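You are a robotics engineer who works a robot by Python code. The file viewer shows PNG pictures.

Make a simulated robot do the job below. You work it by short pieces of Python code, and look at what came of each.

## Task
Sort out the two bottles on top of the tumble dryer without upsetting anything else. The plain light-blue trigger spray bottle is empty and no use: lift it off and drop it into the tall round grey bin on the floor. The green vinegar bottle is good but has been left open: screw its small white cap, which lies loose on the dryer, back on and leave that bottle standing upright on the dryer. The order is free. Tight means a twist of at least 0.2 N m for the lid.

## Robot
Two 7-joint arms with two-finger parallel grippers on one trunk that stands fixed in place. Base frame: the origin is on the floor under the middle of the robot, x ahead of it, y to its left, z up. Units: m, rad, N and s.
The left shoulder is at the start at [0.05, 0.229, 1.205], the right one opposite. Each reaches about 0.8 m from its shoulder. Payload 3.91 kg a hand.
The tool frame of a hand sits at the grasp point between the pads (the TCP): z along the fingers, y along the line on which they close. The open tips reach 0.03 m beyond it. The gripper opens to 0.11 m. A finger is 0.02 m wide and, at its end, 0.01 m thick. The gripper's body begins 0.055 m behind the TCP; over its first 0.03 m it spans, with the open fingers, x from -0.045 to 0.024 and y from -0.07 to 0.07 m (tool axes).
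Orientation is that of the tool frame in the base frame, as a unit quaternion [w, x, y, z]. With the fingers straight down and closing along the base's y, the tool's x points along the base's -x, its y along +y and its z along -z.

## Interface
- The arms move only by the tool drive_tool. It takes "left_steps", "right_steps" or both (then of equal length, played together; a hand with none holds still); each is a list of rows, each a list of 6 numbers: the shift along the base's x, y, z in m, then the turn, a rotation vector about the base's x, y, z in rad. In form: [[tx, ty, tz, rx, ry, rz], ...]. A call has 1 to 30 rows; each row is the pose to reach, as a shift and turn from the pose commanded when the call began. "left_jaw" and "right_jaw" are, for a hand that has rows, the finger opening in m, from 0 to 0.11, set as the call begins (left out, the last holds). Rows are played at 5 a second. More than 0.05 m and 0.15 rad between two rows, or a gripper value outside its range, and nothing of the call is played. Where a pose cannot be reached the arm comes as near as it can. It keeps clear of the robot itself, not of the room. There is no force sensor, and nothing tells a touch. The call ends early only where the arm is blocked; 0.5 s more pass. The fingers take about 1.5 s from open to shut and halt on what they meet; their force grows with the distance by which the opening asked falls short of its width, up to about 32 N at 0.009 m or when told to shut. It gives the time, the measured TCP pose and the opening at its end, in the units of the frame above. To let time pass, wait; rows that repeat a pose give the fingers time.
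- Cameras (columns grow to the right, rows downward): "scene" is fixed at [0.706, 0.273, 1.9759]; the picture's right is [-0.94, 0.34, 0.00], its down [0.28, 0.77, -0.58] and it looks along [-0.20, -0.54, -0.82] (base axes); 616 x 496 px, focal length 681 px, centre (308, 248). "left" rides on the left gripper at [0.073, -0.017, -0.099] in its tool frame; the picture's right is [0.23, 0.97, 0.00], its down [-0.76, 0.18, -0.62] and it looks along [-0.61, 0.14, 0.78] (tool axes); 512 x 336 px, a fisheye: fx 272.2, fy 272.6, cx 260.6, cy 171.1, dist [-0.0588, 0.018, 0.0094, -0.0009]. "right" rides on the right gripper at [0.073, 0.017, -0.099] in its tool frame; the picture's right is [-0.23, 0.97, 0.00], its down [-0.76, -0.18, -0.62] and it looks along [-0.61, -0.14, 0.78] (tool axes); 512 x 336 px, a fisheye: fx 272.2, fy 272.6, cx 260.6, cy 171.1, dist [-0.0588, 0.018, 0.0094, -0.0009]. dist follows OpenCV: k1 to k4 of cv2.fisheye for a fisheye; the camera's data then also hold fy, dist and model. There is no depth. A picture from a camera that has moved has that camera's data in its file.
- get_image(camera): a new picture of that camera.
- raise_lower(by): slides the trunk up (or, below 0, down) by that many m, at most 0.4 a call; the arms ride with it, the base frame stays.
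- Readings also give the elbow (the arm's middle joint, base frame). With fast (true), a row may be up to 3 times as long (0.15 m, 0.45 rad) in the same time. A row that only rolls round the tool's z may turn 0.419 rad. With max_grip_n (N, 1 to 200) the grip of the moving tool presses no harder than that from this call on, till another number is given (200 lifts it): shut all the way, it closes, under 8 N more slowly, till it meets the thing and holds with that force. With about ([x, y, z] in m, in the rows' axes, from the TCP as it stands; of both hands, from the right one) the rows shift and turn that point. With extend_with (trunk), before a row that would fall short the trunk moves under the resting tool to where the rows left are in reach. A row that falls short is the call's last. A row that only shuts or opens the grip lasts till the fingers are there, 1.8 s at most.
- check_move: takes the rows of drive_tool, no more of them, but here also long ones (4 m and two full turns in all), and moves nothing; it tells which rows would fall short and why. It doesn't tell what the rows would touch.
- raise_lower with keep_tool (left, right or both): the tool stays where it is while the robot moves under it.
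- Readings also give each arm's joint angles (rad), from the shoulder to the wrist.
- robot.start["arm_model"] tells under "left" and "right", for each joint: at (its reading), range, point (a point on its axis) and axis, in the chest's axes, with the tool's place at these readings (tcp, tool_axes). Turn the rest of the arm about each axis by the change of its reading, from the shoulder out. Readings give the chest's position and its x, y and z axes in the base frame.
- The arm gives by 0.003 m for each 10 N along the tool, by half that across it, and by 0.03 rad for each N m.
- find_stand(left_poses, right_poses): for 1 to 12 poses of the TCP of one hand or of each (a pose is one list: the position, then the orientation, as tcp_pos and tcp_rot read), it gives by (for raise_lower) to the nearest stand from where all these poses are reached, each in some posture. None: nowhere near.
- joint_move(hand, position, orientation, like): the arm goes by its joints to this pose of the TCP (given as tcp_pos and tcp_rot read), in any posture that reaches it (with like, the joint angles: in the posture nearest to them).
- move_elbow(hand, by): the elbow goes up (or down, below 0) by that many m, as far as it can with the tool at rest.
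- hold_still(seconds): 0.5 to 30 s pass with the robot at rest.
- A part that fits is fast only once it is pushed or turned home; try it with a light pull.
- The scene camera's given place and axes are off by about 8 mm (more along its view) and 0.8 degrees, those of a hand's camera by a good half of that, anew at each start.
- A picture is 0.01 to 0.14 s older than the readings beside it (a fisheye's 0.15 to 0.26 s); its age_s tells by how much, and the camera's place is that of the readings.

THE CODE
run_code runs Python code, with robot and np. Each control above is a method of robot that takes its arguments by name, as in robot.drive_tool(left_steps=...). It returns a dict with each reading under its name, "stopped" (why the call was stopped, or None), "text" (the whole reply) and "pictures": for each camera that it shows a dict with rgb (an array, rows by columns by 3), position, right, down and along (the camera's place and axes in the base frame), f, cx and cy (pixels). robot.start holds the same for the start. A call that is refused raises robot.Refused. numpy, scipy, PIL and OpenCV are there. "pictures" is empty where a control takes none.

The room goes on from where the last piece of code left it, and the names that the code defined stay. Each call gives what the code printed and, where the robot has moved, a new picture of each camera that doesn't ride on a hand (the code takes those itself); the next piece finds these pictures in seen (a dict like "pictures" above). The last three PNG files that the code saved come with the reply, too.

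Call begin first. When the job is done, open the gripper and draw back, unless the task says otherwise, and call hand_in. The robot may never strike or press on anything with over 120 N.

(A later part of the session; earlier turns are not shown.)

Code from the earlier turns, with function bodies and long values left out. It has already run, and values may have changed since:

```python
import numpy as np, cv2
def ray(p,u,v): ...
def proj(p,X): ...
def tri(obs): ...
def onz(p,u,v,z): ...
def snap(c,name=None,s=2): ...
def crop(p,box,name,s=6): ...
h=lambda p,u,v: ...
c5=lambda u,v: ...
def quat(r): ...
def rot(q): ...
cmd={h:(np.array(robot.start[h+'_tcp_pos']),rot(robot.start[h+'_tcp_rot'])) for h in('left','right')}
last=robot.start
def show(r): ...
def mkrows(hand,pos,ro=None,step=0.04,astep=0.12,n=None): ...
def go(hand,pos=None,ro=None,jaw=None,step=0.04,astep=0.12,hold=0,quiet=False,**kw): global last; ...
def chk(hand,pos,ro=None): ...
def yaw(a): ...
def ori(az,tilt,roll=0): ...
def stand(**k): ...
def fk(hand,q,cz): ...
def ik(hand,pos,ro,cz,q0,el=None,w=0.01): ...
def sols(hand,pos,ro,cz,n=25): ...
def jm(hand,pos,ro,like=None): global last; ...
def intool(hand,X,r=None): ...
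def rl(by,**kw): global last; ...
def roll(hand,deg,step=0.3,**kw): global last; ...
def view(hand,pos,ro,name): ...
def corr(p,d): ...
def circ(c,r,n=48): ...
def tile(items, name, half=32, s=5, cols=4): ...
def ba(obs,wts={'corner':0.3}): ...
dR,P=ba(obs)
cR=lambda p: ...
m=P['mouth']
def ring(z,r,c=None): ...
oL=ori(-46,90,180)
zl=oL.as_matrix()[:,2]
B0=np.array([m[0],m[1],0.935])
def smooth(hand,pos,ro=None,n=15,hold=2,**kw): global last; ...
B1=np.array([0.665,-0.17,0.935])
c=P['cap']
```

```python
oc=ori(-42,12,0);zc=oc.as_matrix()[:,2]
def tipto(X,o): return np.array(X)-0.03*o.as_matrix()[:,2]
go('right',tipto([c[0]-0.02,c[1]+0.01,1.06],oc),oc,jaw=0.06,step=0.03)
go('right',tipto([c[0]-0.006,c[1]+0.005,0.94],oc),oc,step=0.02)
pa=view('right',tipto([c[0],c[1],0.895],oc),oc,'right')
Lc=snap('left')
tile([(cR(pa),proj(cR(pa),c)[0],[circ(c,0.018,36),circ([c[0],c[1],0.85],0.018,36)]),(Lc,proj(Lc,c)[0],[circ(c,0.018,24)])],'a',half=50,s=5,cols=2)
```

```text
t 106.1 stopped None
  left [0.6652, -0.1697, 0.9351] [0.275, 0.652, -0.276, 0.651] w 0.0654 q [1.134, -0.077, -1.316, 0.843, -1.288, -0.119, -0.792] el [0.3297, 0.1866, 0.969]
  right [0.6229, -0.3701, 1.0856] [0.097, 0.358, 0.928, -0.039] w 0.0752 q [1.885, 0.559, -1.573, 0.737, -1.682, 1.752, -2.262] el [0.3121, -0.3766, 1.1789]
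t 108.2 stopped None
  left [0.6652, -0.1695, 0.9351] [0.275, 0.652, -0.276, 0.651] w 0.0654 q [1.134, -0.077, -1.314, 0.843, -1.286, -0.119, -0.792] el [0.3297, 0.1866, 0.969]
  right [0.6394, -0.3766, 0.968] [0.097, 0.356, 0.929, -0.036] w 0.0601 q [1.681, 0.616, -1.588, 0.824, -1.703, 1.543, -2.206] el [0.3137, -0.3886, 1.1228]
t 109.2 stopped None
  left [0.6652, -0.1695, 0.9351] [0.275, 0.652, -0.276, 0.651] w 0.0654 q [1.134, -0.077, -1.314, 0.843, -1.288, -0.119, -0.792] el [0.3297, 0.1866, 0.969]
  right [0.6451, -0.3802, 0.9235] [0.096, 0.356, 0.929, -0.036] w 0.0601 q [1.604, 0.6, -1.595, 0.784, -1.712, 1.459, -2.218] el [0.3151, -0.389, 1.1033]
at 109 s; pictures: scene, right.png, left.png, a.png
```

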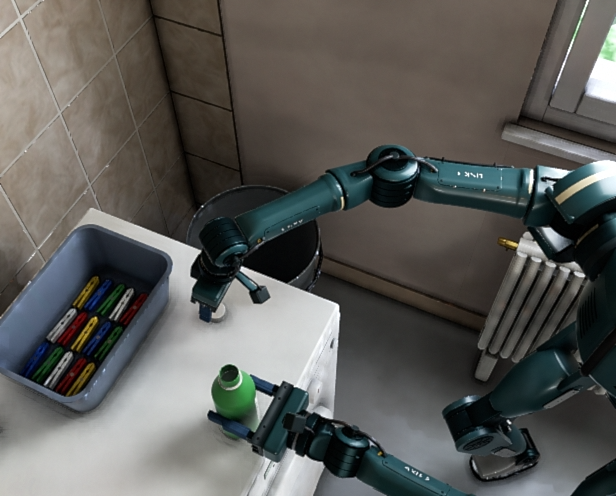

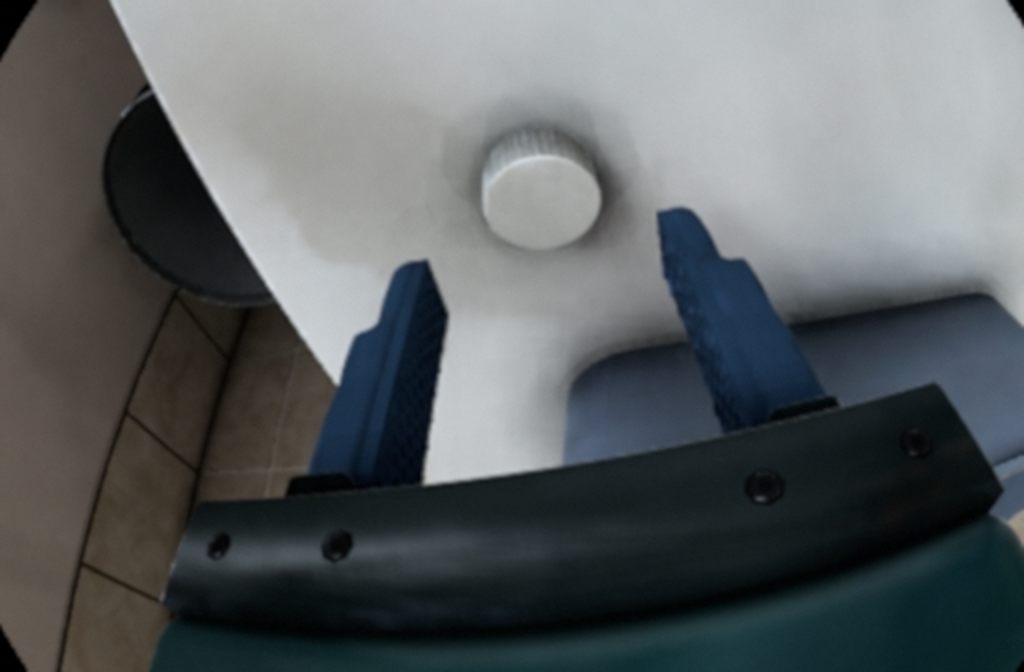

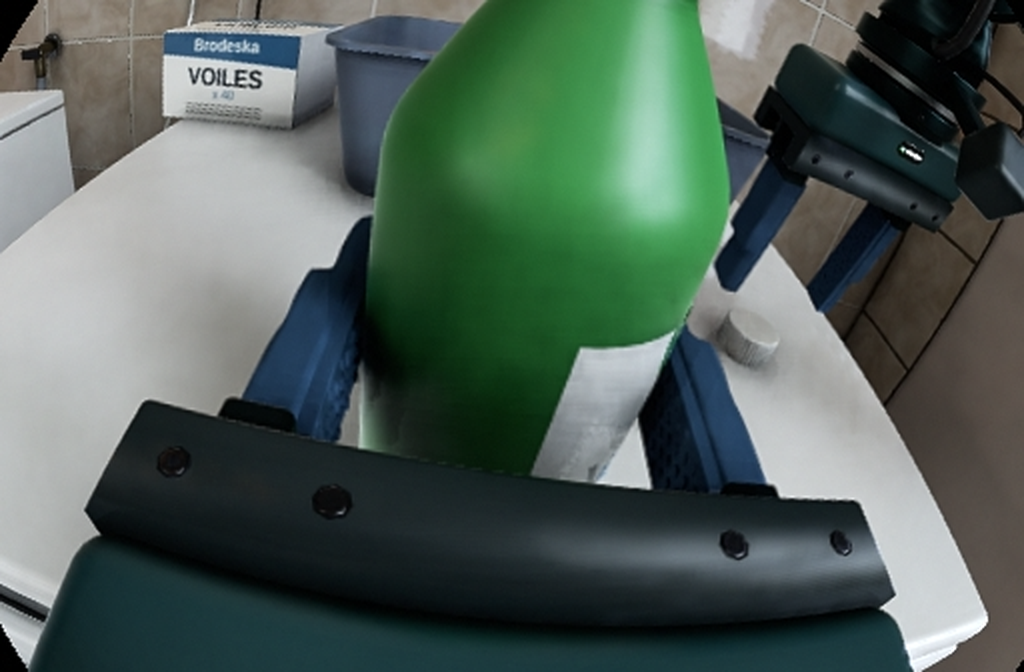

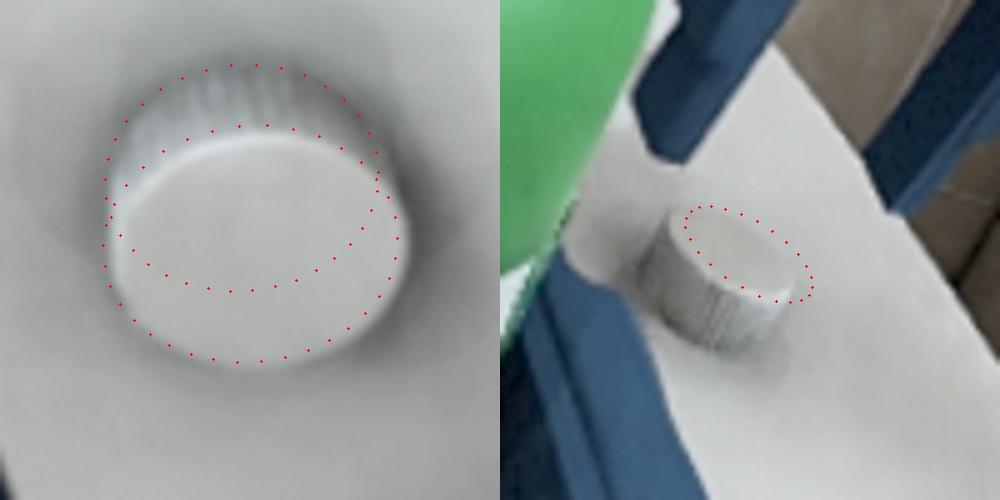

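```python
c=c+oc.apply([0,0.001,0])
smooth('right',tipto([c[0],c[1],0.857],oc),oc,n=7)
pb=snap('right','a')
go('right',jaw=0.0,max_grip_n=12,hold=3)
pb2=snap('right','b');
smooth('right',tipto([c[0]-0.002,c[1]+0.002,0.877],oc),oc,n=5)
pb3=snap('right','c');Lc=snap('left')
```

```text
t 111.0 stopped None
  left [0.6652, -0.1696, 0.9351] [0.275, 0.652, -0.277, 0.65] w 0.0654 q [1.136, -0.077, -1.316, 0.843, -1.286, -0.119, -0.792] el [0.3297, 0.1866, 0.969]
  right [0.6448, -0.3791, 0.8843] [0.097, 0.356, 0.929, -0.036] w 0.0601 q [1.538, 0.6, -1.602, 0.782, -1.721, 1.393, -2.208] el [0.3151, -0.3883, 1.0856]
t 114.1 stopped None
  left [0.6652, -0.1696, 0.9351] [0.276, 0.652, -0.277, 0.65] w 0.0654 q [1.136, -0.077, -1.316, 0.843, -1.286, -0.119, -0.792] el [0.3297, 0.1866, 0.969]
  right [0.6451, -0.379, 0.8848] [0.096, 0.356, 0.929, -0.036] w 0.035 q [1.539, 0.597, -1.602, 0.777, -1.719, 1.393, -2.211] el [0.3162, -0.3874, 1.086]
t 115.7 stopped None
  left [0.6652, -0.1696, 0.9351] [0.276, 0.651, -0.277, 0.65] w 0.0654 q [1.136, -0.077, -1.316, 0.843, -1.285, -0.119, -0.792] el [0.3297, 0.1866, 0.969]
  right [0.6433, -0.3787, 0.9066] [0.096, 0.356, 0.929, -0.037] w 0.035 q [1.574, 0.611, -1.597, 0.806, -1.717, 1.433, -2.201] el [0.3171, -0.3892, 1.0948]
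at 116 s; pictures: scene, b.png, c.png, left.png
```

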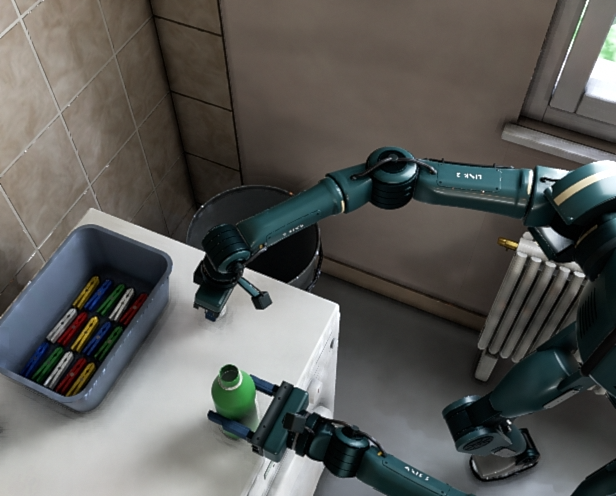

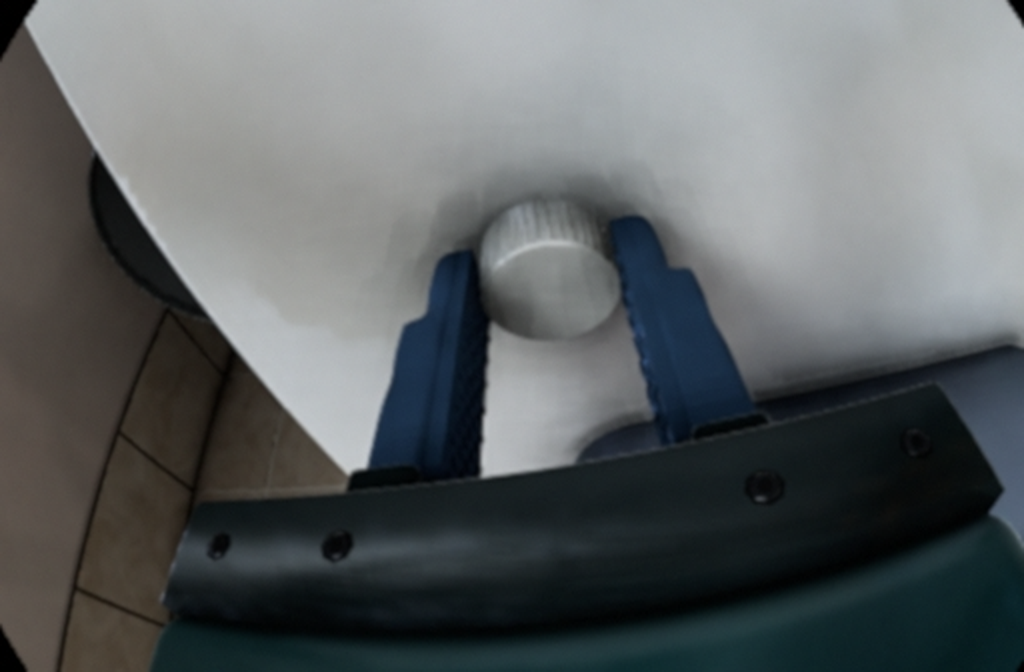

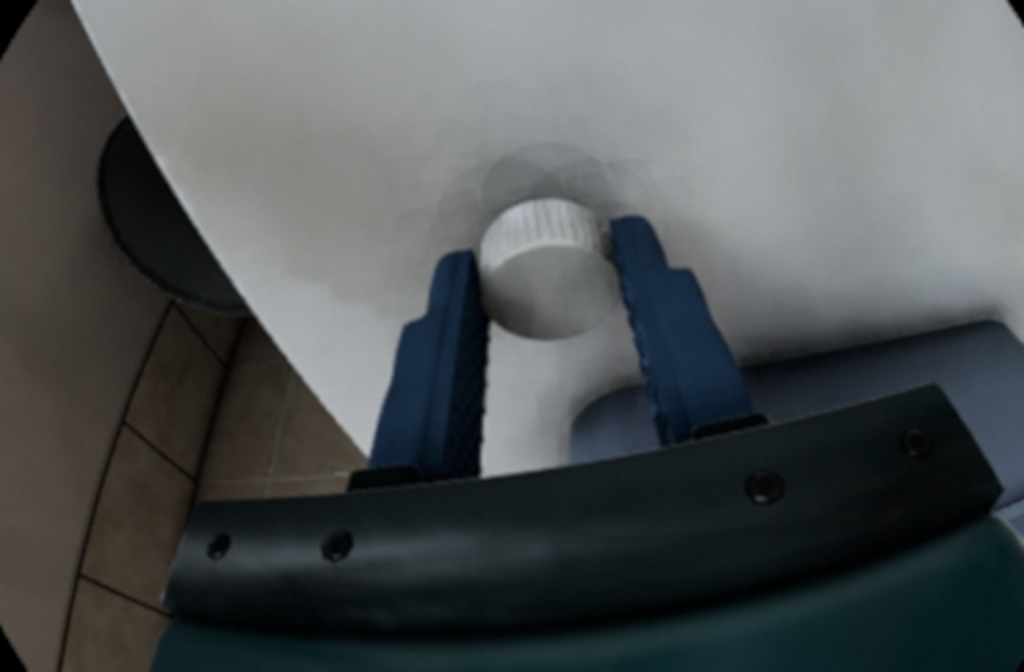

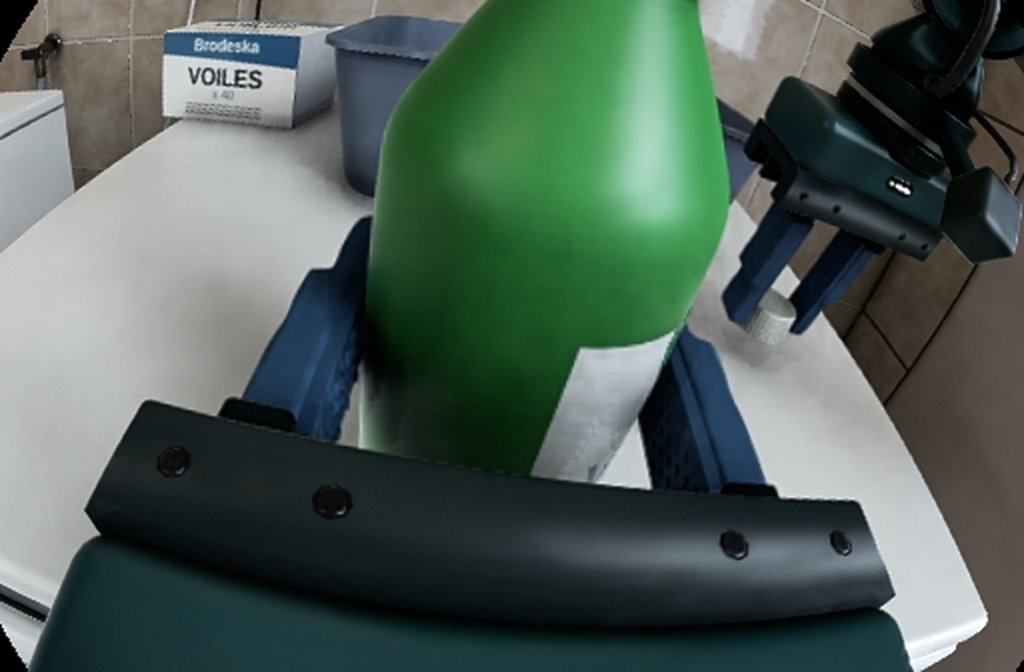

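```python
C2=np.array([0.575,-0.36])
smooth('right',tipto([*C2,0.877],oc),oc,n=8,hold=0)
smooth('right',tipto([*C2,0.8555],oc),oc,n=6)
go('right',jaw=0.055,hold=3)
ov=ori(-42,0,0)
smooth('right',tipto([*C2,0.860],ov),ov,n=6)
pc=view('right',tipto([*C2,0.860],ov),ov,'right')
cc=np.array([*C2,0.867])
tile([(cR(pc),proj(cR(pc),cc)[0],[circ(cc,0.018,36),circ([*C2,0.85],0.018,36)])],'a',half=50,s=8,cols=1)
```

```text
t 117.7 stopped None
  left [0.6652, -0.1696, 0.9351] [0.275, 0.652, -0.277, 0.65] w 0.0654 q [1.136, -0.077, -1.316, 0.843, -1.285, -0.119, -0.794] el [0.3297, 0.1866, 0.969]
  right [0.5686, -0.3576, 0.9044] [0.098, 0.356, 0.928, -0.039] w 0.035 q [1.583, 0.866, -1.607, 1.351, -1.756, 1.477, -1.913] el [0.2676, -0.4503, 1.0985]
t 119.4 stopped None
  left [0.6651, -0.1695, 0.9351] [0.275, 0.652, -0.276, 0.65] w 0.0654 q [1.134, -0.077, -1.316, 0.843, -1.286, -0.119, -0.792] el [0.3297, 0.1866, 0.969]
  right [0.57, -0.3569, 0.8845] [0.097, 0.356, 0.929, -0.038] w 0.035 q [1.548, 0.866, -1.614, 1.347, -1.77, 1.435, -1.906] el [0.2677, -0.4511, 1.0889]
t 120.8 stopped None
  left [0.6653, -0.1697, 0.9351] [0.274, 0.652, -0.277, 0.65] w 0.0654 q [1.136, -0.077, -1.316, 0.843, -1.285, -0.119, -0.794] el [0.3297, 0.1866, 0.969]
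  right [0.57, -0.3573, 0.8837] [0.097, 0.356, 0.929, -0.038] w 0.0546 q [1.545, 0.866, -1.616, 1.349, -1.772, 1.433, -1.906] el [0.2654, -0.4522, 1.0897]
t 122.5 stopped None
  left [0.6652, -0.1696, 0.9351] [0.274, 0.653, -0.276, 0.65] w 0.0654 q [1.136, -0.077, -1.316, 0.843, -1.286, -0.119, -0.794] el [0.3297, 0.1866, 0.969]
  right [0.5734, -0.3608, 0.8892] [-0.001, 0.358, 0.934, 0.0] w 0.0546 q [1.536, 0.789, -1.564, 1.101, -1.583, 1.543, -2.094] el [0.2807, -0.4362, 1.0902]
t 123.2 stopped None
  left [0.6652, -0.1696, 0.9351] [0.275, 0.652, -0.277, 0.65] w 0.0654 q [1.136, -0.077, -1.316, 0.843, -1.285, -0.119, -0.794] el [0.3297, 0.1866, 0.969]
  right [0.5736, -0.3607, 0.8893] [0.0, 0.358, 0.934, -0.001] w 0.0546 q [1.536, 0.789, -1.566, 1.103, -1.585, 1.541, -2.094] el [0.2807, -0.4362, 1.0902]
at 123 s; pictures: scene, right.png, a.png
```

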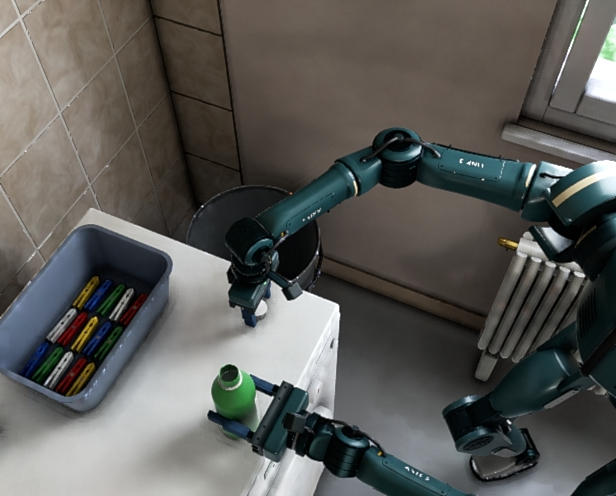

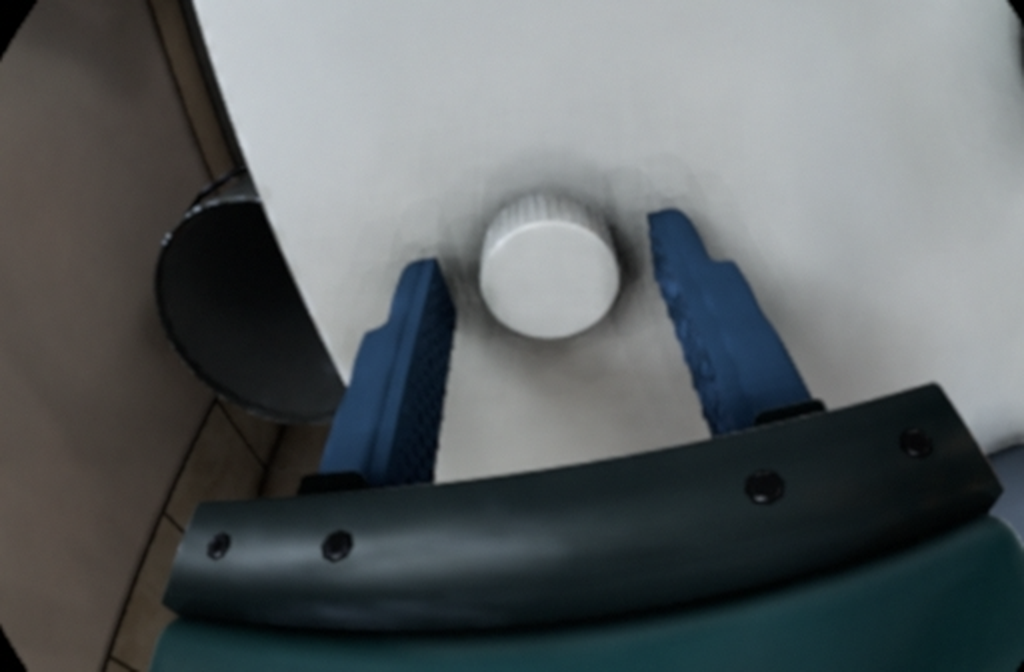

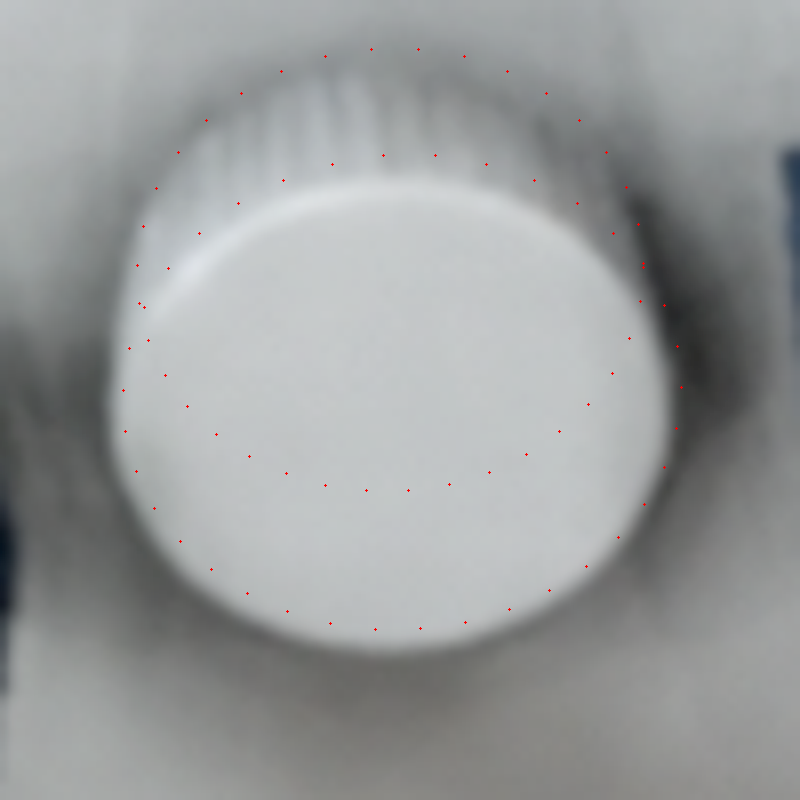

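```python
o1=ori(-85,0,0);o2=ori(5,0,0)
smooth('right',tipto([*C2,0.856],o1),o1,n=9)
go('right',jaw=0.0,max_grip_n=8,hold=3)
pd1=snap('right','a')
go('right',jaw=0.05,hold=3,quiet=True)
roll('right',-90,step=0.2)
go('right',tipto([*C2,0.8545],o2),o2,hold=2)
pd2=snap('right','b')
go('right',jaw=0.0,max_grip_n=15,hold=3)
pd3=snap('right','c');pd3['tcp']=np.array(last['right_tcp_pos']);pd3['rot']=rot(last['right_tcp_rot'])
def toolpts(p,X): return p['tcp']+p['rot'].apply(X)
ct=[circ([0,0,0.0175],0.018,36),circ([0,0,0.0345],0.018,36)]
tile([(cR(pd3),(274,135),[toolpts(pd3,x) for x in ct]),(cR(pd1),(274,135),[])],'a',half=50,s=6,cols=2)
```

```text
t 125.5 stopped None
  left [0.6652, -0.1696, 0.9351] [0.274, 0.653, -0.277, 0.65] w 0.0654 q [1.133, -0.079, -1.311, 0.841, -1.297, -0.117, -0.787] el [0.3297, 0.1866, 0.969]
  right [0.5746, -0.3608, 0.885] [0.0, 0.674, 0.738, -0.001] w 0.0546 q [1.543, 0.785, -1.595, 1.098, -1.567, 1.524, -1.349] el [0.2828, -0.433, 1.0879]
t 127.9 stopped None
  left [0.6652, -0.1696, 0.9351] [0.275, 0.652, -0.276, 0.65] w 0.0654 q [1.133, -0.079, -1.311, 0.841, -1.297, -0.117, -0.787] el [0.3297, 0.1866, 0.969]
  right [0.575, -0.3611, 0.8847] [0.0, 0.674, 0.738, -0.001] w 0.0356 q [1.543, 0.784, -1.597, 1.094, -1.567, 1.524, -1.351] el [0.2836, -0.432, 1.0901]
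t 131.3 stopped None
  left [0.6652, -0.1696, 0.9351] [0.276, 0.651, -0.276, 0.651] w 0.0654 q [1.133, -0.079, -1.311, 0.841, -1.297, -0.117, -0.787] el [0.3297, 0.1866, 0.969]
  right [0.5748, -0.3607, 0.8853] [-0.001, -0.045, 0.999, 0.0] w 0.0503 q [1.529, 0.785, -1.569, 1.098, -1.583, 1.532, -2.92] el [0.2846, -0.4317, 1.0841]
t 131.9 stopped None
  left [0.6652, -0.1696, 0.9351] [0.276, 0.651, -0.276, 0.651] w 0.0654 q [1.133, -0.079, -1.311, 0.841, -1.297, -0.117, -0.787] el [0.3297, 0.1866, 0.969]
  right [0.5744, -0.3609, 0.8816] [0.0, -0.044, 0.999, 0.001] w 0.0503 q [1.525, 0.785, -1.571, 1.096, -1.583, 1.529, -2.918] el [0.2854, -0.4348, 1.0845]
t 133.9 stopped None
  left [0.6652, -0.1696, 0.9351] [0.276, 0.651, -0.276, 0.651] w 0.0654 q [1.133, -0.079, -1.311, 0.841, -1.297, -0.117, -0.787] el [0.3336, 0.1841, 0.9719]
  right [0.5752, -0.3617, 0.8824] [0.0, -0.044, 0.999, 0.001] w 0.0343 q [1.525, 0.785, -1.571, 1.094, -1.583, 1.529, -2.922] el [0.2854, -0.4348, 1.0845]
at 134 s; pictures: scene, b.png, c.png, a.png
```

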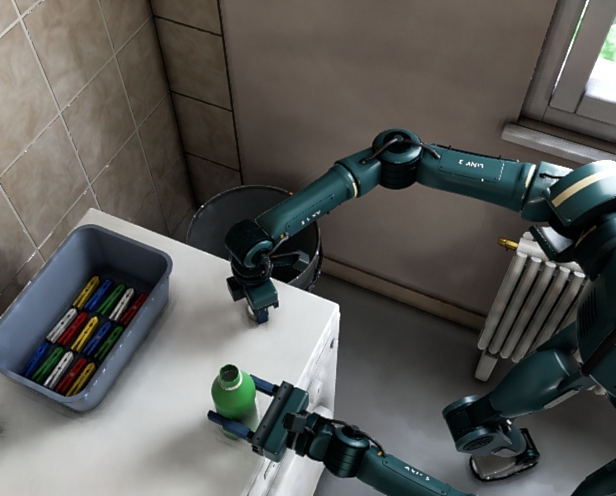

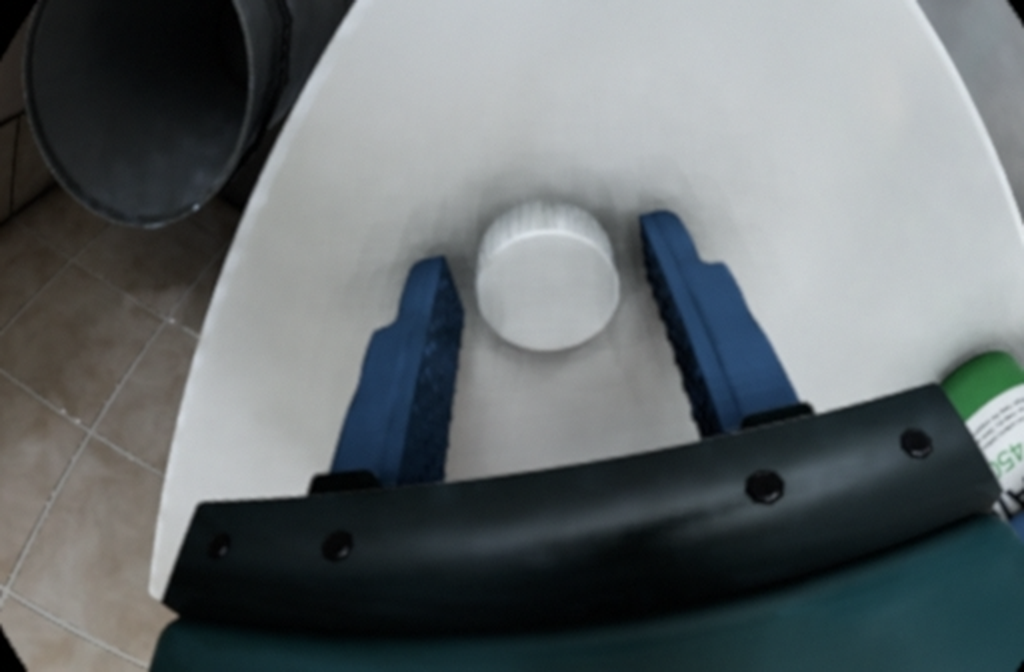

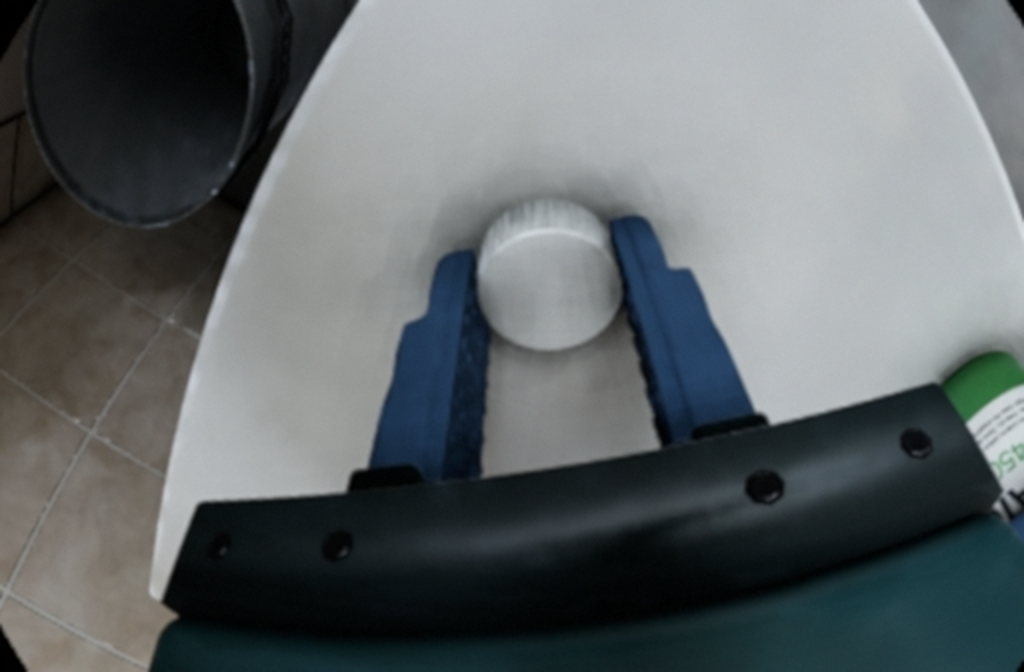

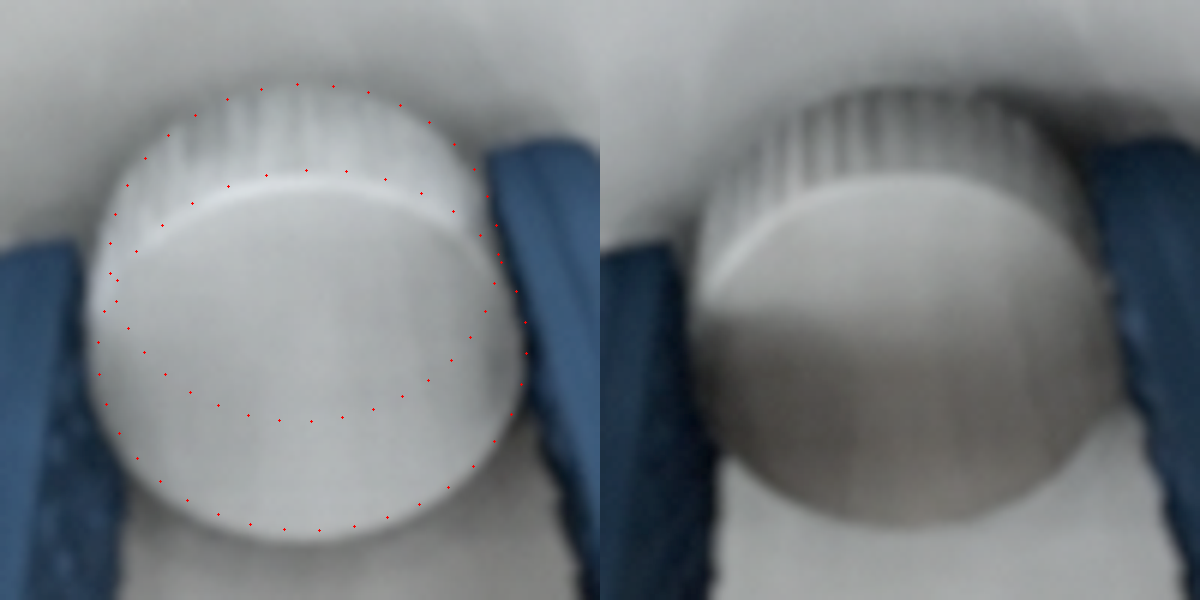

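```python
o3=ori(-8,0,0)
smooth('right',[0.565,-0.36,1.13],o3,n=12)
smooth('left',B1+[0,0,0.012],oL,n=5,hold=0)
smooth('left',B0+[0,0,0.012],oL,n=22)
smooth('left',B0+[0,0,-0.001],oL,n=7)
Lc=snap('left')
pe=view('right',[m[0],m[1],1.12],o3,'right')
```

```text
t 136.8 stopped None
  left [0.6652, -0.1696, 0.9351] [0.275, 0.652, -0.277, 0.65] w 0.0654 q [1.133, -0.079, -1.314, 0.84, -1.316, -0.119, -0.766] el [0.3292, 0.1844, 0.9701]
  right [0.5647, -0.3602, 1.1296] [0.001, 0.069, 0.998, 0.001] w 0.0343 q [1.977, 0.635, -1.571, 0.824, -1.491, 1.97, -2.798] el [0.2876, -0.3976, 1.1984]
t 138.2 stopped None
  left [0.6653, -0.1698, 0.9471] [0.275, 0.652, -0.276, 0.651] w 0.0654 q [1.194, -0.054, -1.408, 0.876, -1.108, -0.159, -0.859] el [0.336, 0.195, 0.9878]
  right [0.5647, -0.3603, 1.1292] [0.001, 0.069, 0.998, 0.0] w 0.0343 q [1.977, 0.637, -1.569, 0.824, -1.491, 1.97, -2.798] el [0.2876, -0.3976, 1.1984]
t 143.0 stopped None
  left [0.5483, -0.3073, 0.9468] [0.276, 0.652, -0.276, 0.65] w 0.0654 q [1.255, -0.333, -1.686, 0.941, -0.545, -0.539, -1.216] el [0.323, 0.1102, 1.0075]
  right [0.5647, -0.3604, 1.1292] [0.001, 0.069, 0.998, 0.001] w 0.0343 q [1.977, 0.637, -1.569, 0.824, -1.491, 1.97, -2.798] el [0.2876, -0.3976, 1.1984]
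t 144.9 stopped None
  left [0.548, -0.309, 0.9357] [0.275, 0.652, -0.276, 0.651] w 0.0654 q [1.223, -0.344, -1.686, 0.906, -0.606, -0.527, -1.178] el [0.3147, 0.1054, 0.9971]
  right [0.5644, -0.3602, 1.1294] [0.001, 0.069, 0.998, 0.0] w 0.0343 q [1.977, 0.637, -1.569, 0.826, -1.491, 1.97, -2.798] el [0.2876, -0.3976, 1.1984]
t 145.8 stopped None
  left [0.548, -0.3089, 0.9357] [0.275, 0.652, -0.276, 0.651] w 0.0654 q [1.223, -0.344, -1.688, 0.906, -0.606, -0.527, -1.178] el [0.3168, 0.1059, 0.9963]
  right [0.5469, -0.3093, 1.1196] [0.001, 0.069, 0.998, 0.001] w 0.0343 q [2.005, 0.668, -1.634, 1.063, -1.367, 1.915, -2.581] el [0.2827, -0.4052, 1.203]
at 146 s; pictures: scene, left.png, right.png
```

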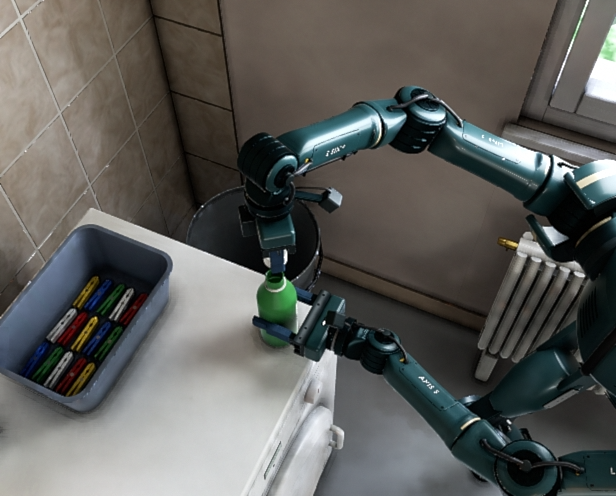

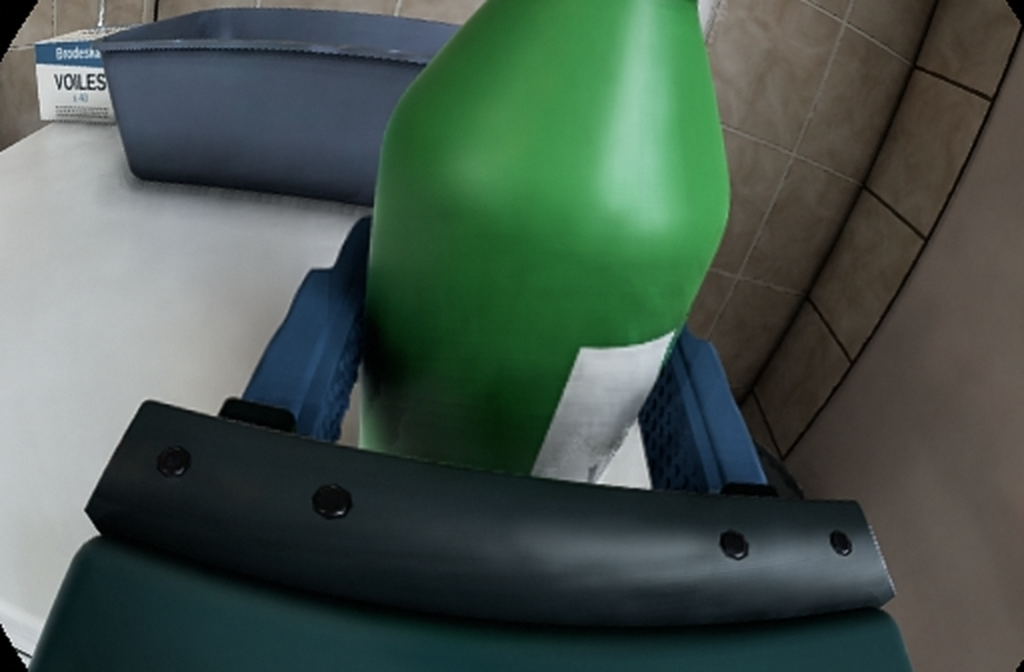

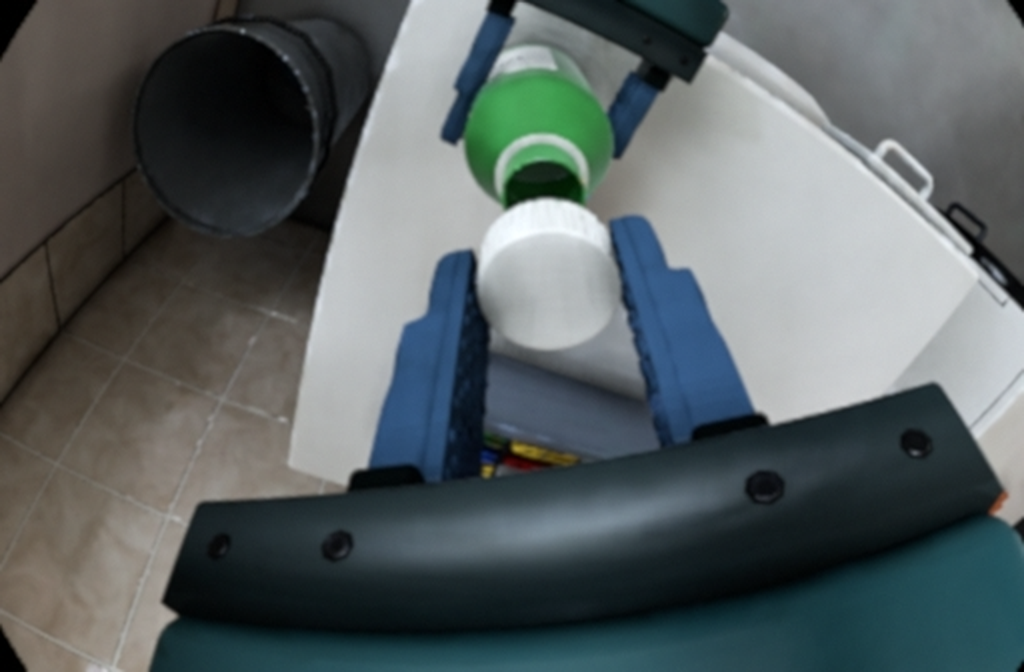

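```python
go('left',jaw=0.072,hold=3,quiet=True)
go('left',jaw=0.0,max_grip_n=7,hold=3,quiet=True)
go('left',jaw=0.0,max_grip_n=25,hold=2)
H=np.array([m[0],m[1],1.087])
smooth('right',H,o3,n=6)
pf1=view('right',H,o3,'a')
roll('right',90,step=0.2)
pf2=view('right',H,ori(-98,0,0),'b')
def ovl(ps,mm,name):
    tile([(cR(p),(272,118),[ring(mm[2],0.0143,mm),ring(mm[2]-0.0185,0.018,mm),ring(0.975,0.033,mm)]) for p in ps],name,half=55,s=5,cols=len(ps))
ovl([pf1,pf2],m,'c')
```

```text
t 149.3 stopped None
  left [0.5491, -0.3076, 0.9343] [0.276, 0.651, -0.276, 0.651] w 0.0651 q [1.22, -0.344, -1.688, 0.902, -0.613, -0.525, -1.175] el [0.3156, 0.1066, 0.9962]
  right [0.5471, -0.3093, 1.1198] [0.001, 0.069, 0.998, 0.0] w 0.0343 q [2.005, 0.668, -1.634, 1.063, -1.367, 1.915, -2.583] el [0.2835, -0.4031, 1.2046]
t 151.0 stopped None
  left [0.5491, -0.3076, 0.9343] [0.275, 0.652, -0.276, 0.651] w 0.0651 q [1.22, -0.344, -1.688, 0.902, -0.613, -0.525, -1.175] el [0.3156, 0.1066, 0.9962]
  right [0.548, -0.3076, 1.0861] [0.001, 0.069, 0.998, 0.0] w 0.0343 q [1.95, 0.714, -1.637, 1.154, -1.379, 1.852, -2.545] el [0.279, -0.4173, 1.1898]
t 151.7 stopped None
  left [0.5491, -0.3076, 0.9343] [0.275, 0.652, -0.276, 0.65] w 0.0651 q [1.22, -0.344, -1.688, 0.902, -0.613, -0.525, -1.175] el [0.3156, 0.1066, 0.9962]
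  right [0.5479, -0.3076, 1.0862] [0.001, 0.069, 0.998, 0.0] w 0.0343 q [1.95, 0.714, -1.637, 1.152, -1.379, 1.852, -2.545] el [0.279, -0.4173, 1.1898]
t 153.8 stopped None
  left [0.5491, -0.3076, 0.9343] [0.276, 0.652, -0.276, 0.651] w 0.0651 q [1.227, -0.342, -1.686, 0.909, -0.6, -0.529, -1.182] el [0.3164, 0.1067, 0.9961]
  right [0.5475, -0.3084, 1.0854] [0.001, 0.756, 0.655, 0.001] w 0.0343 q [2.016, 0.703, -1.752, 1.143, -1.309, 1.81, -0.99] el [0.2783, -0.415, 1.1989]
t 154.5 stopped None
  left [0.5491, -0.3076, 0.9343] [0.275, 0.652, -0.276, 0.651] w 0.0651 q [1.227, -0.342, -1.686, 0.909, -0.6, -0.529, -1.182] el [0.3164, 0.1067, 0.9961]
  right [0.5474, -0.3082, 1.0857] [0.001, 0.754, 0.657, 0.0] w 0.0343 q [2.016, 0.702, -1.751, 1.143, -1.309, 1.812, -0.991] el [0.2783, -0.415, 1.1989]
at 155 s; pictures: scene, a.png, b.png, c.png
```

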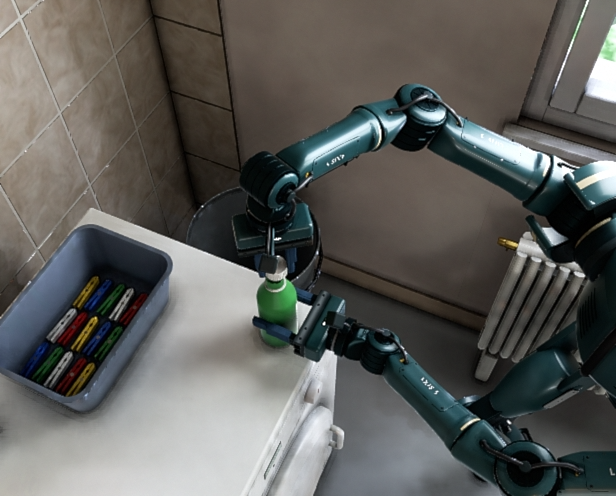

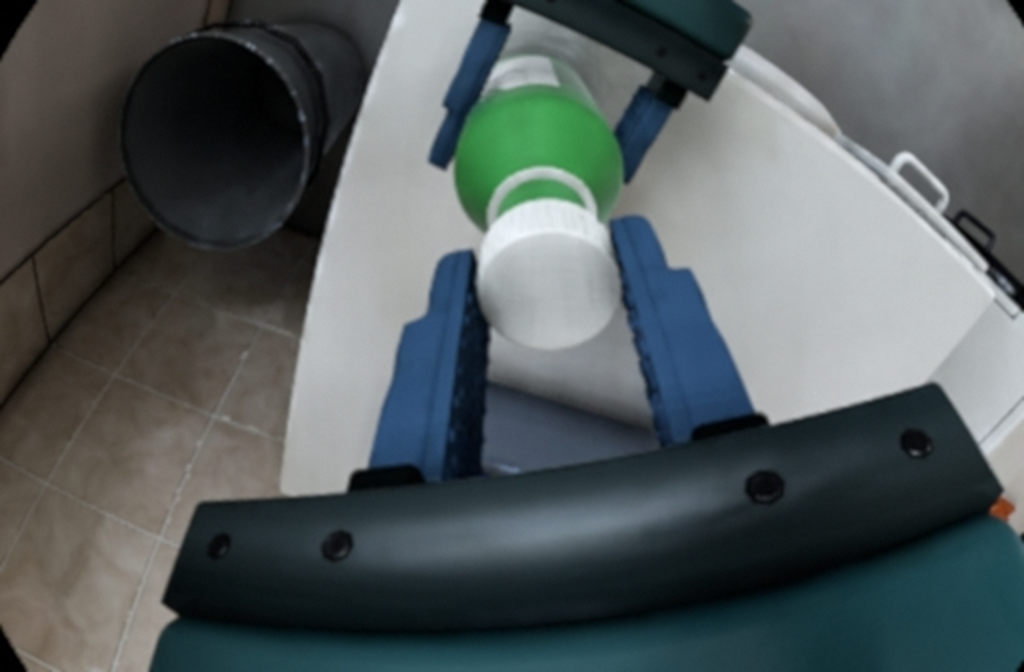

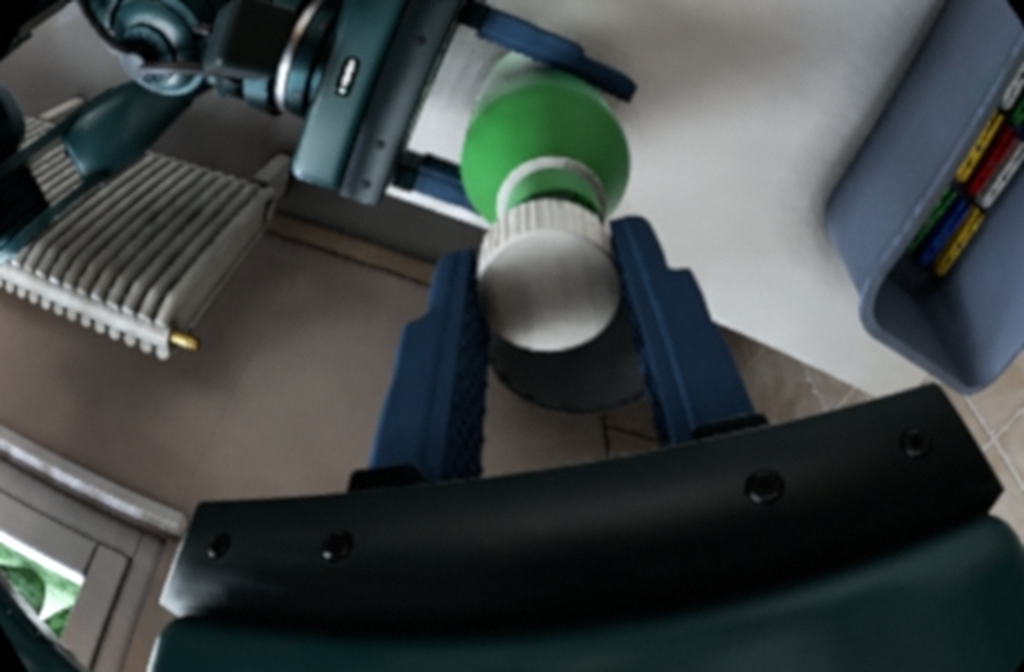

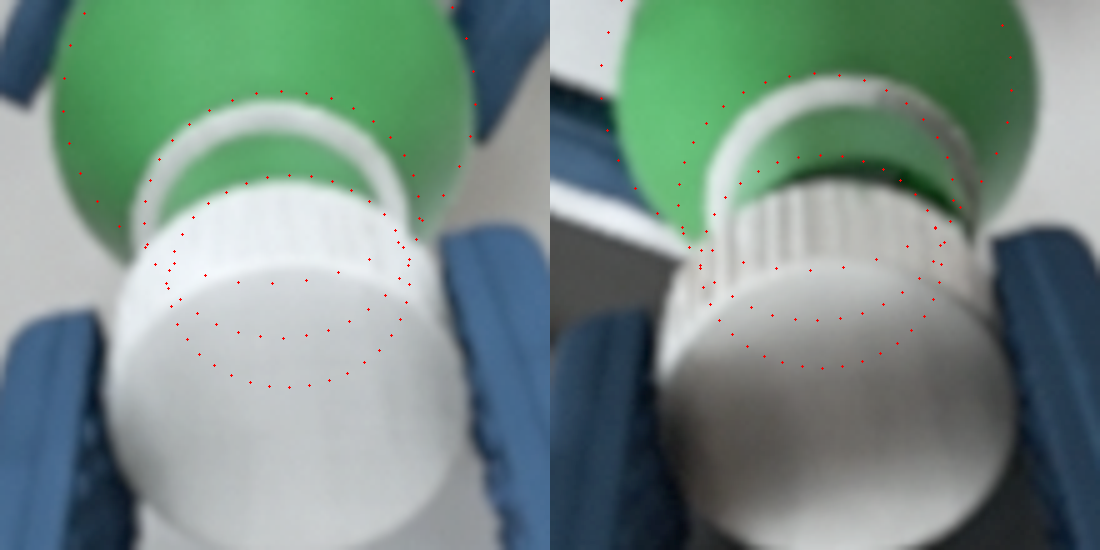

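```python
H=H+[0.0033,-0.0017,0]
pf3=view('right',H,ori(-98,0,0),'b')
roll('right',-90,step=0.2)
pf4=view('right',H,o3,'a')
def ovt(ps,name,dz=0.068):
    tile([(cR(p),(272,118),[toolpts(p,circ([0,-0.0004,dz],0.0178,36)),toolpts(p,circ([0,-0.0004,0.033],0.018,36))]) for p in ps],name,half=55,s=5,cols=len(ps))
ovt([pf4,pf3],'c')
```

```text
t 155.2 stopped None
  left [0.5491, -0.3076, 0.9343] [0.275, 0.652, -0.276, 0.65] w 0.0651 q [1.227, -0.342, -1.686, 0.909, -0.6, -0.527, -1.182] el [0.3164, 0.1067, 0.9961]
  right [0.551, -0.3099, 1.0869] [0.001, 0.754, 0.657, 0.0] w 0.0343 q [2.012, 0.693, -1.752, 1.119, -1.314, 1.812, -1.007] el [0.28, -0.4127, 1.201]
t 157.2 stopped None
  left [0.5491, -0.3076, 0.9343] [0.276, 0.651, -0.277, 0.65] w 0.0651 q [1.225, -0.342, -1.686, 0.908, -0.602, -0.527, -1.182] el [0.3164, 0.1067, 0.9961]
  right [0.5512, -0.3096, 1.087] [0.0, 0.07, 0.998, -0.001] w 0.0343 q [1.962, 0.696, -1.66, 1.119, -1.374, 1.85, -2.567] el [0.2815, -0.4126, 1.1912]
t 157.9 stopped None
  left [0.5491, -0.3076, 0.9343] [0.275, 0.652, -0.276, 0.651] w 0.0651 q [1.225, -0.342, -1.686, 0.908, -0.602, -0.527, -1.182] el [0.3164, 0.1067, 0.9961]
  right [0.5512, -0.3095, 1.0869] [0.0, 0.072, 0.997, -0.002] w 0.0343 q [1.962, 0.696, -1.66, 1.119, -1.374, 1.85, -2.564] el [0.2815, -0.4126, 1.1912]
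at 158 s; pictures: scene, b.png, a.png, c.png
```

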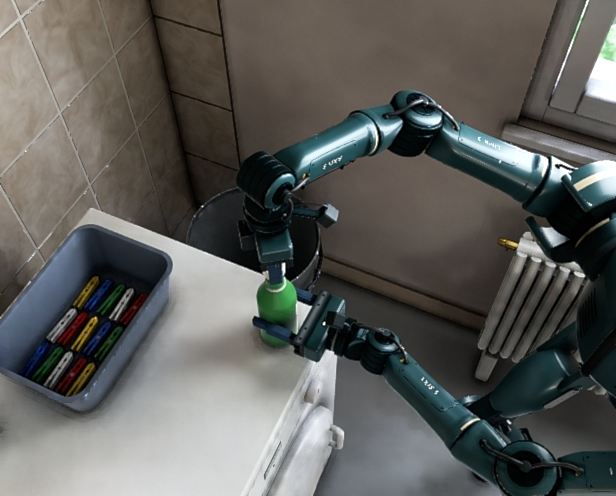

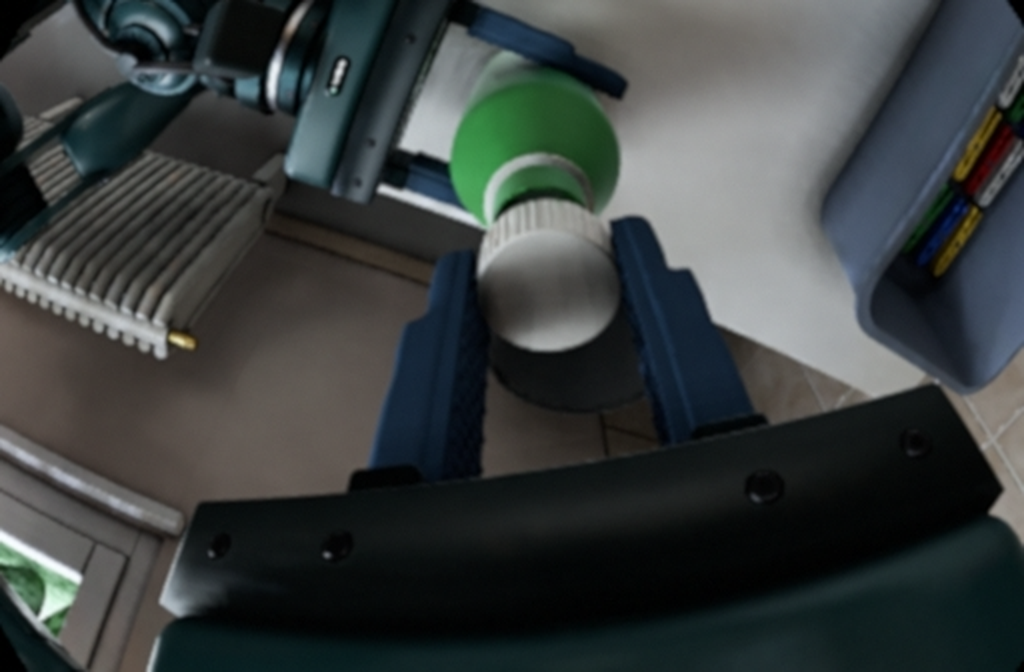

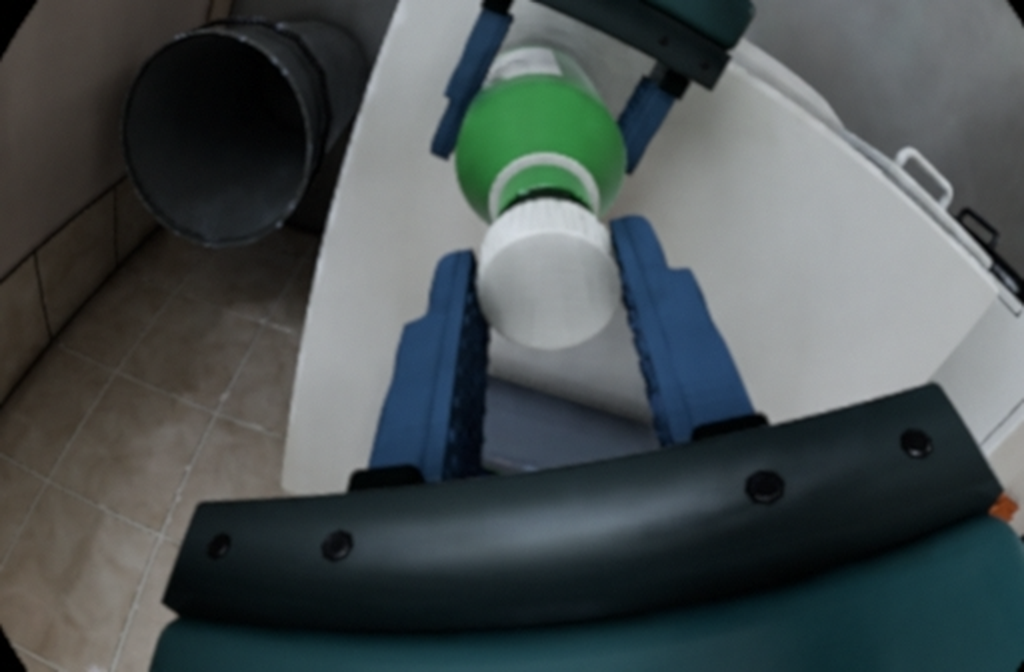

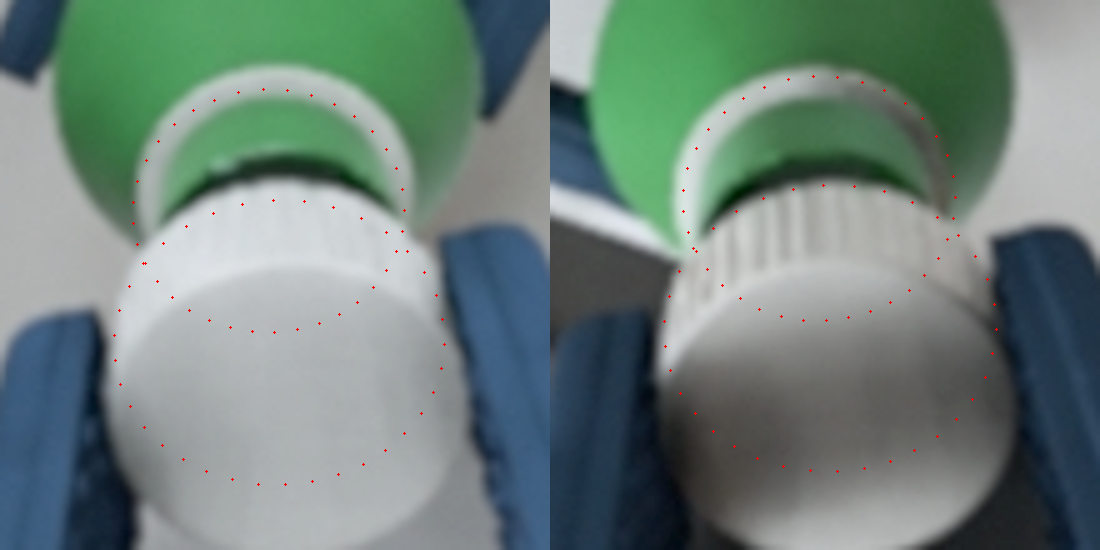

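```python
H=H+[-0.0007,0.0005,0]
def strip(ps,name,cols=4,half=50,s=3):
    tile([(p,(272,128),[]) for p in ps],name,half=half,s=s,cols=cols)
ps=[]
for z in (1.076,1.070,1.066,1.063):
    r=go('right',[H[0],H[1],z],o3,step=0.004,hold=2,quiet=True)
    print(z,r['right_tcp_pos'],r['right_tcp_rot'],r['right_grip_width'],r['left_tcp_pos'],r['stopped'])
    ps.append(robot.get_image(camera='right')['pictures']['right'])
strip(ps,'a',cols=2,s=5)
S=robot.get_image(camera='scene')['pictures']['scene'];crop(S,(245,240,315,320),'b',8)
```

```text
1.076 [0.5493, -0.3073, 1.0741] [0.0, 0.072, 0.997, -0.002] 0.0343 [0.5491, -0.3076, 0.9343] None
1.07 [0.5486, -0.3093, 1.0698] [0.001, 0.071, 0.997, -0.002] 0.0343 [0.5491, -0.3076, 0.9343] None
1.066 [0.5484, -0.309, 1.0696] [0.005, 0.071, 0.997, 0.0] 0.0343 [0.5491, -0.3075, 0.9344] None
1.063 [0.5506, -0.3103, 1.0618] [0.0, 0.072, 0.997, -0.003] 0.0343 [0.5488, -0.3079, 0.9343] None
at 162 s; pictures: scene, a.png, b.png
```

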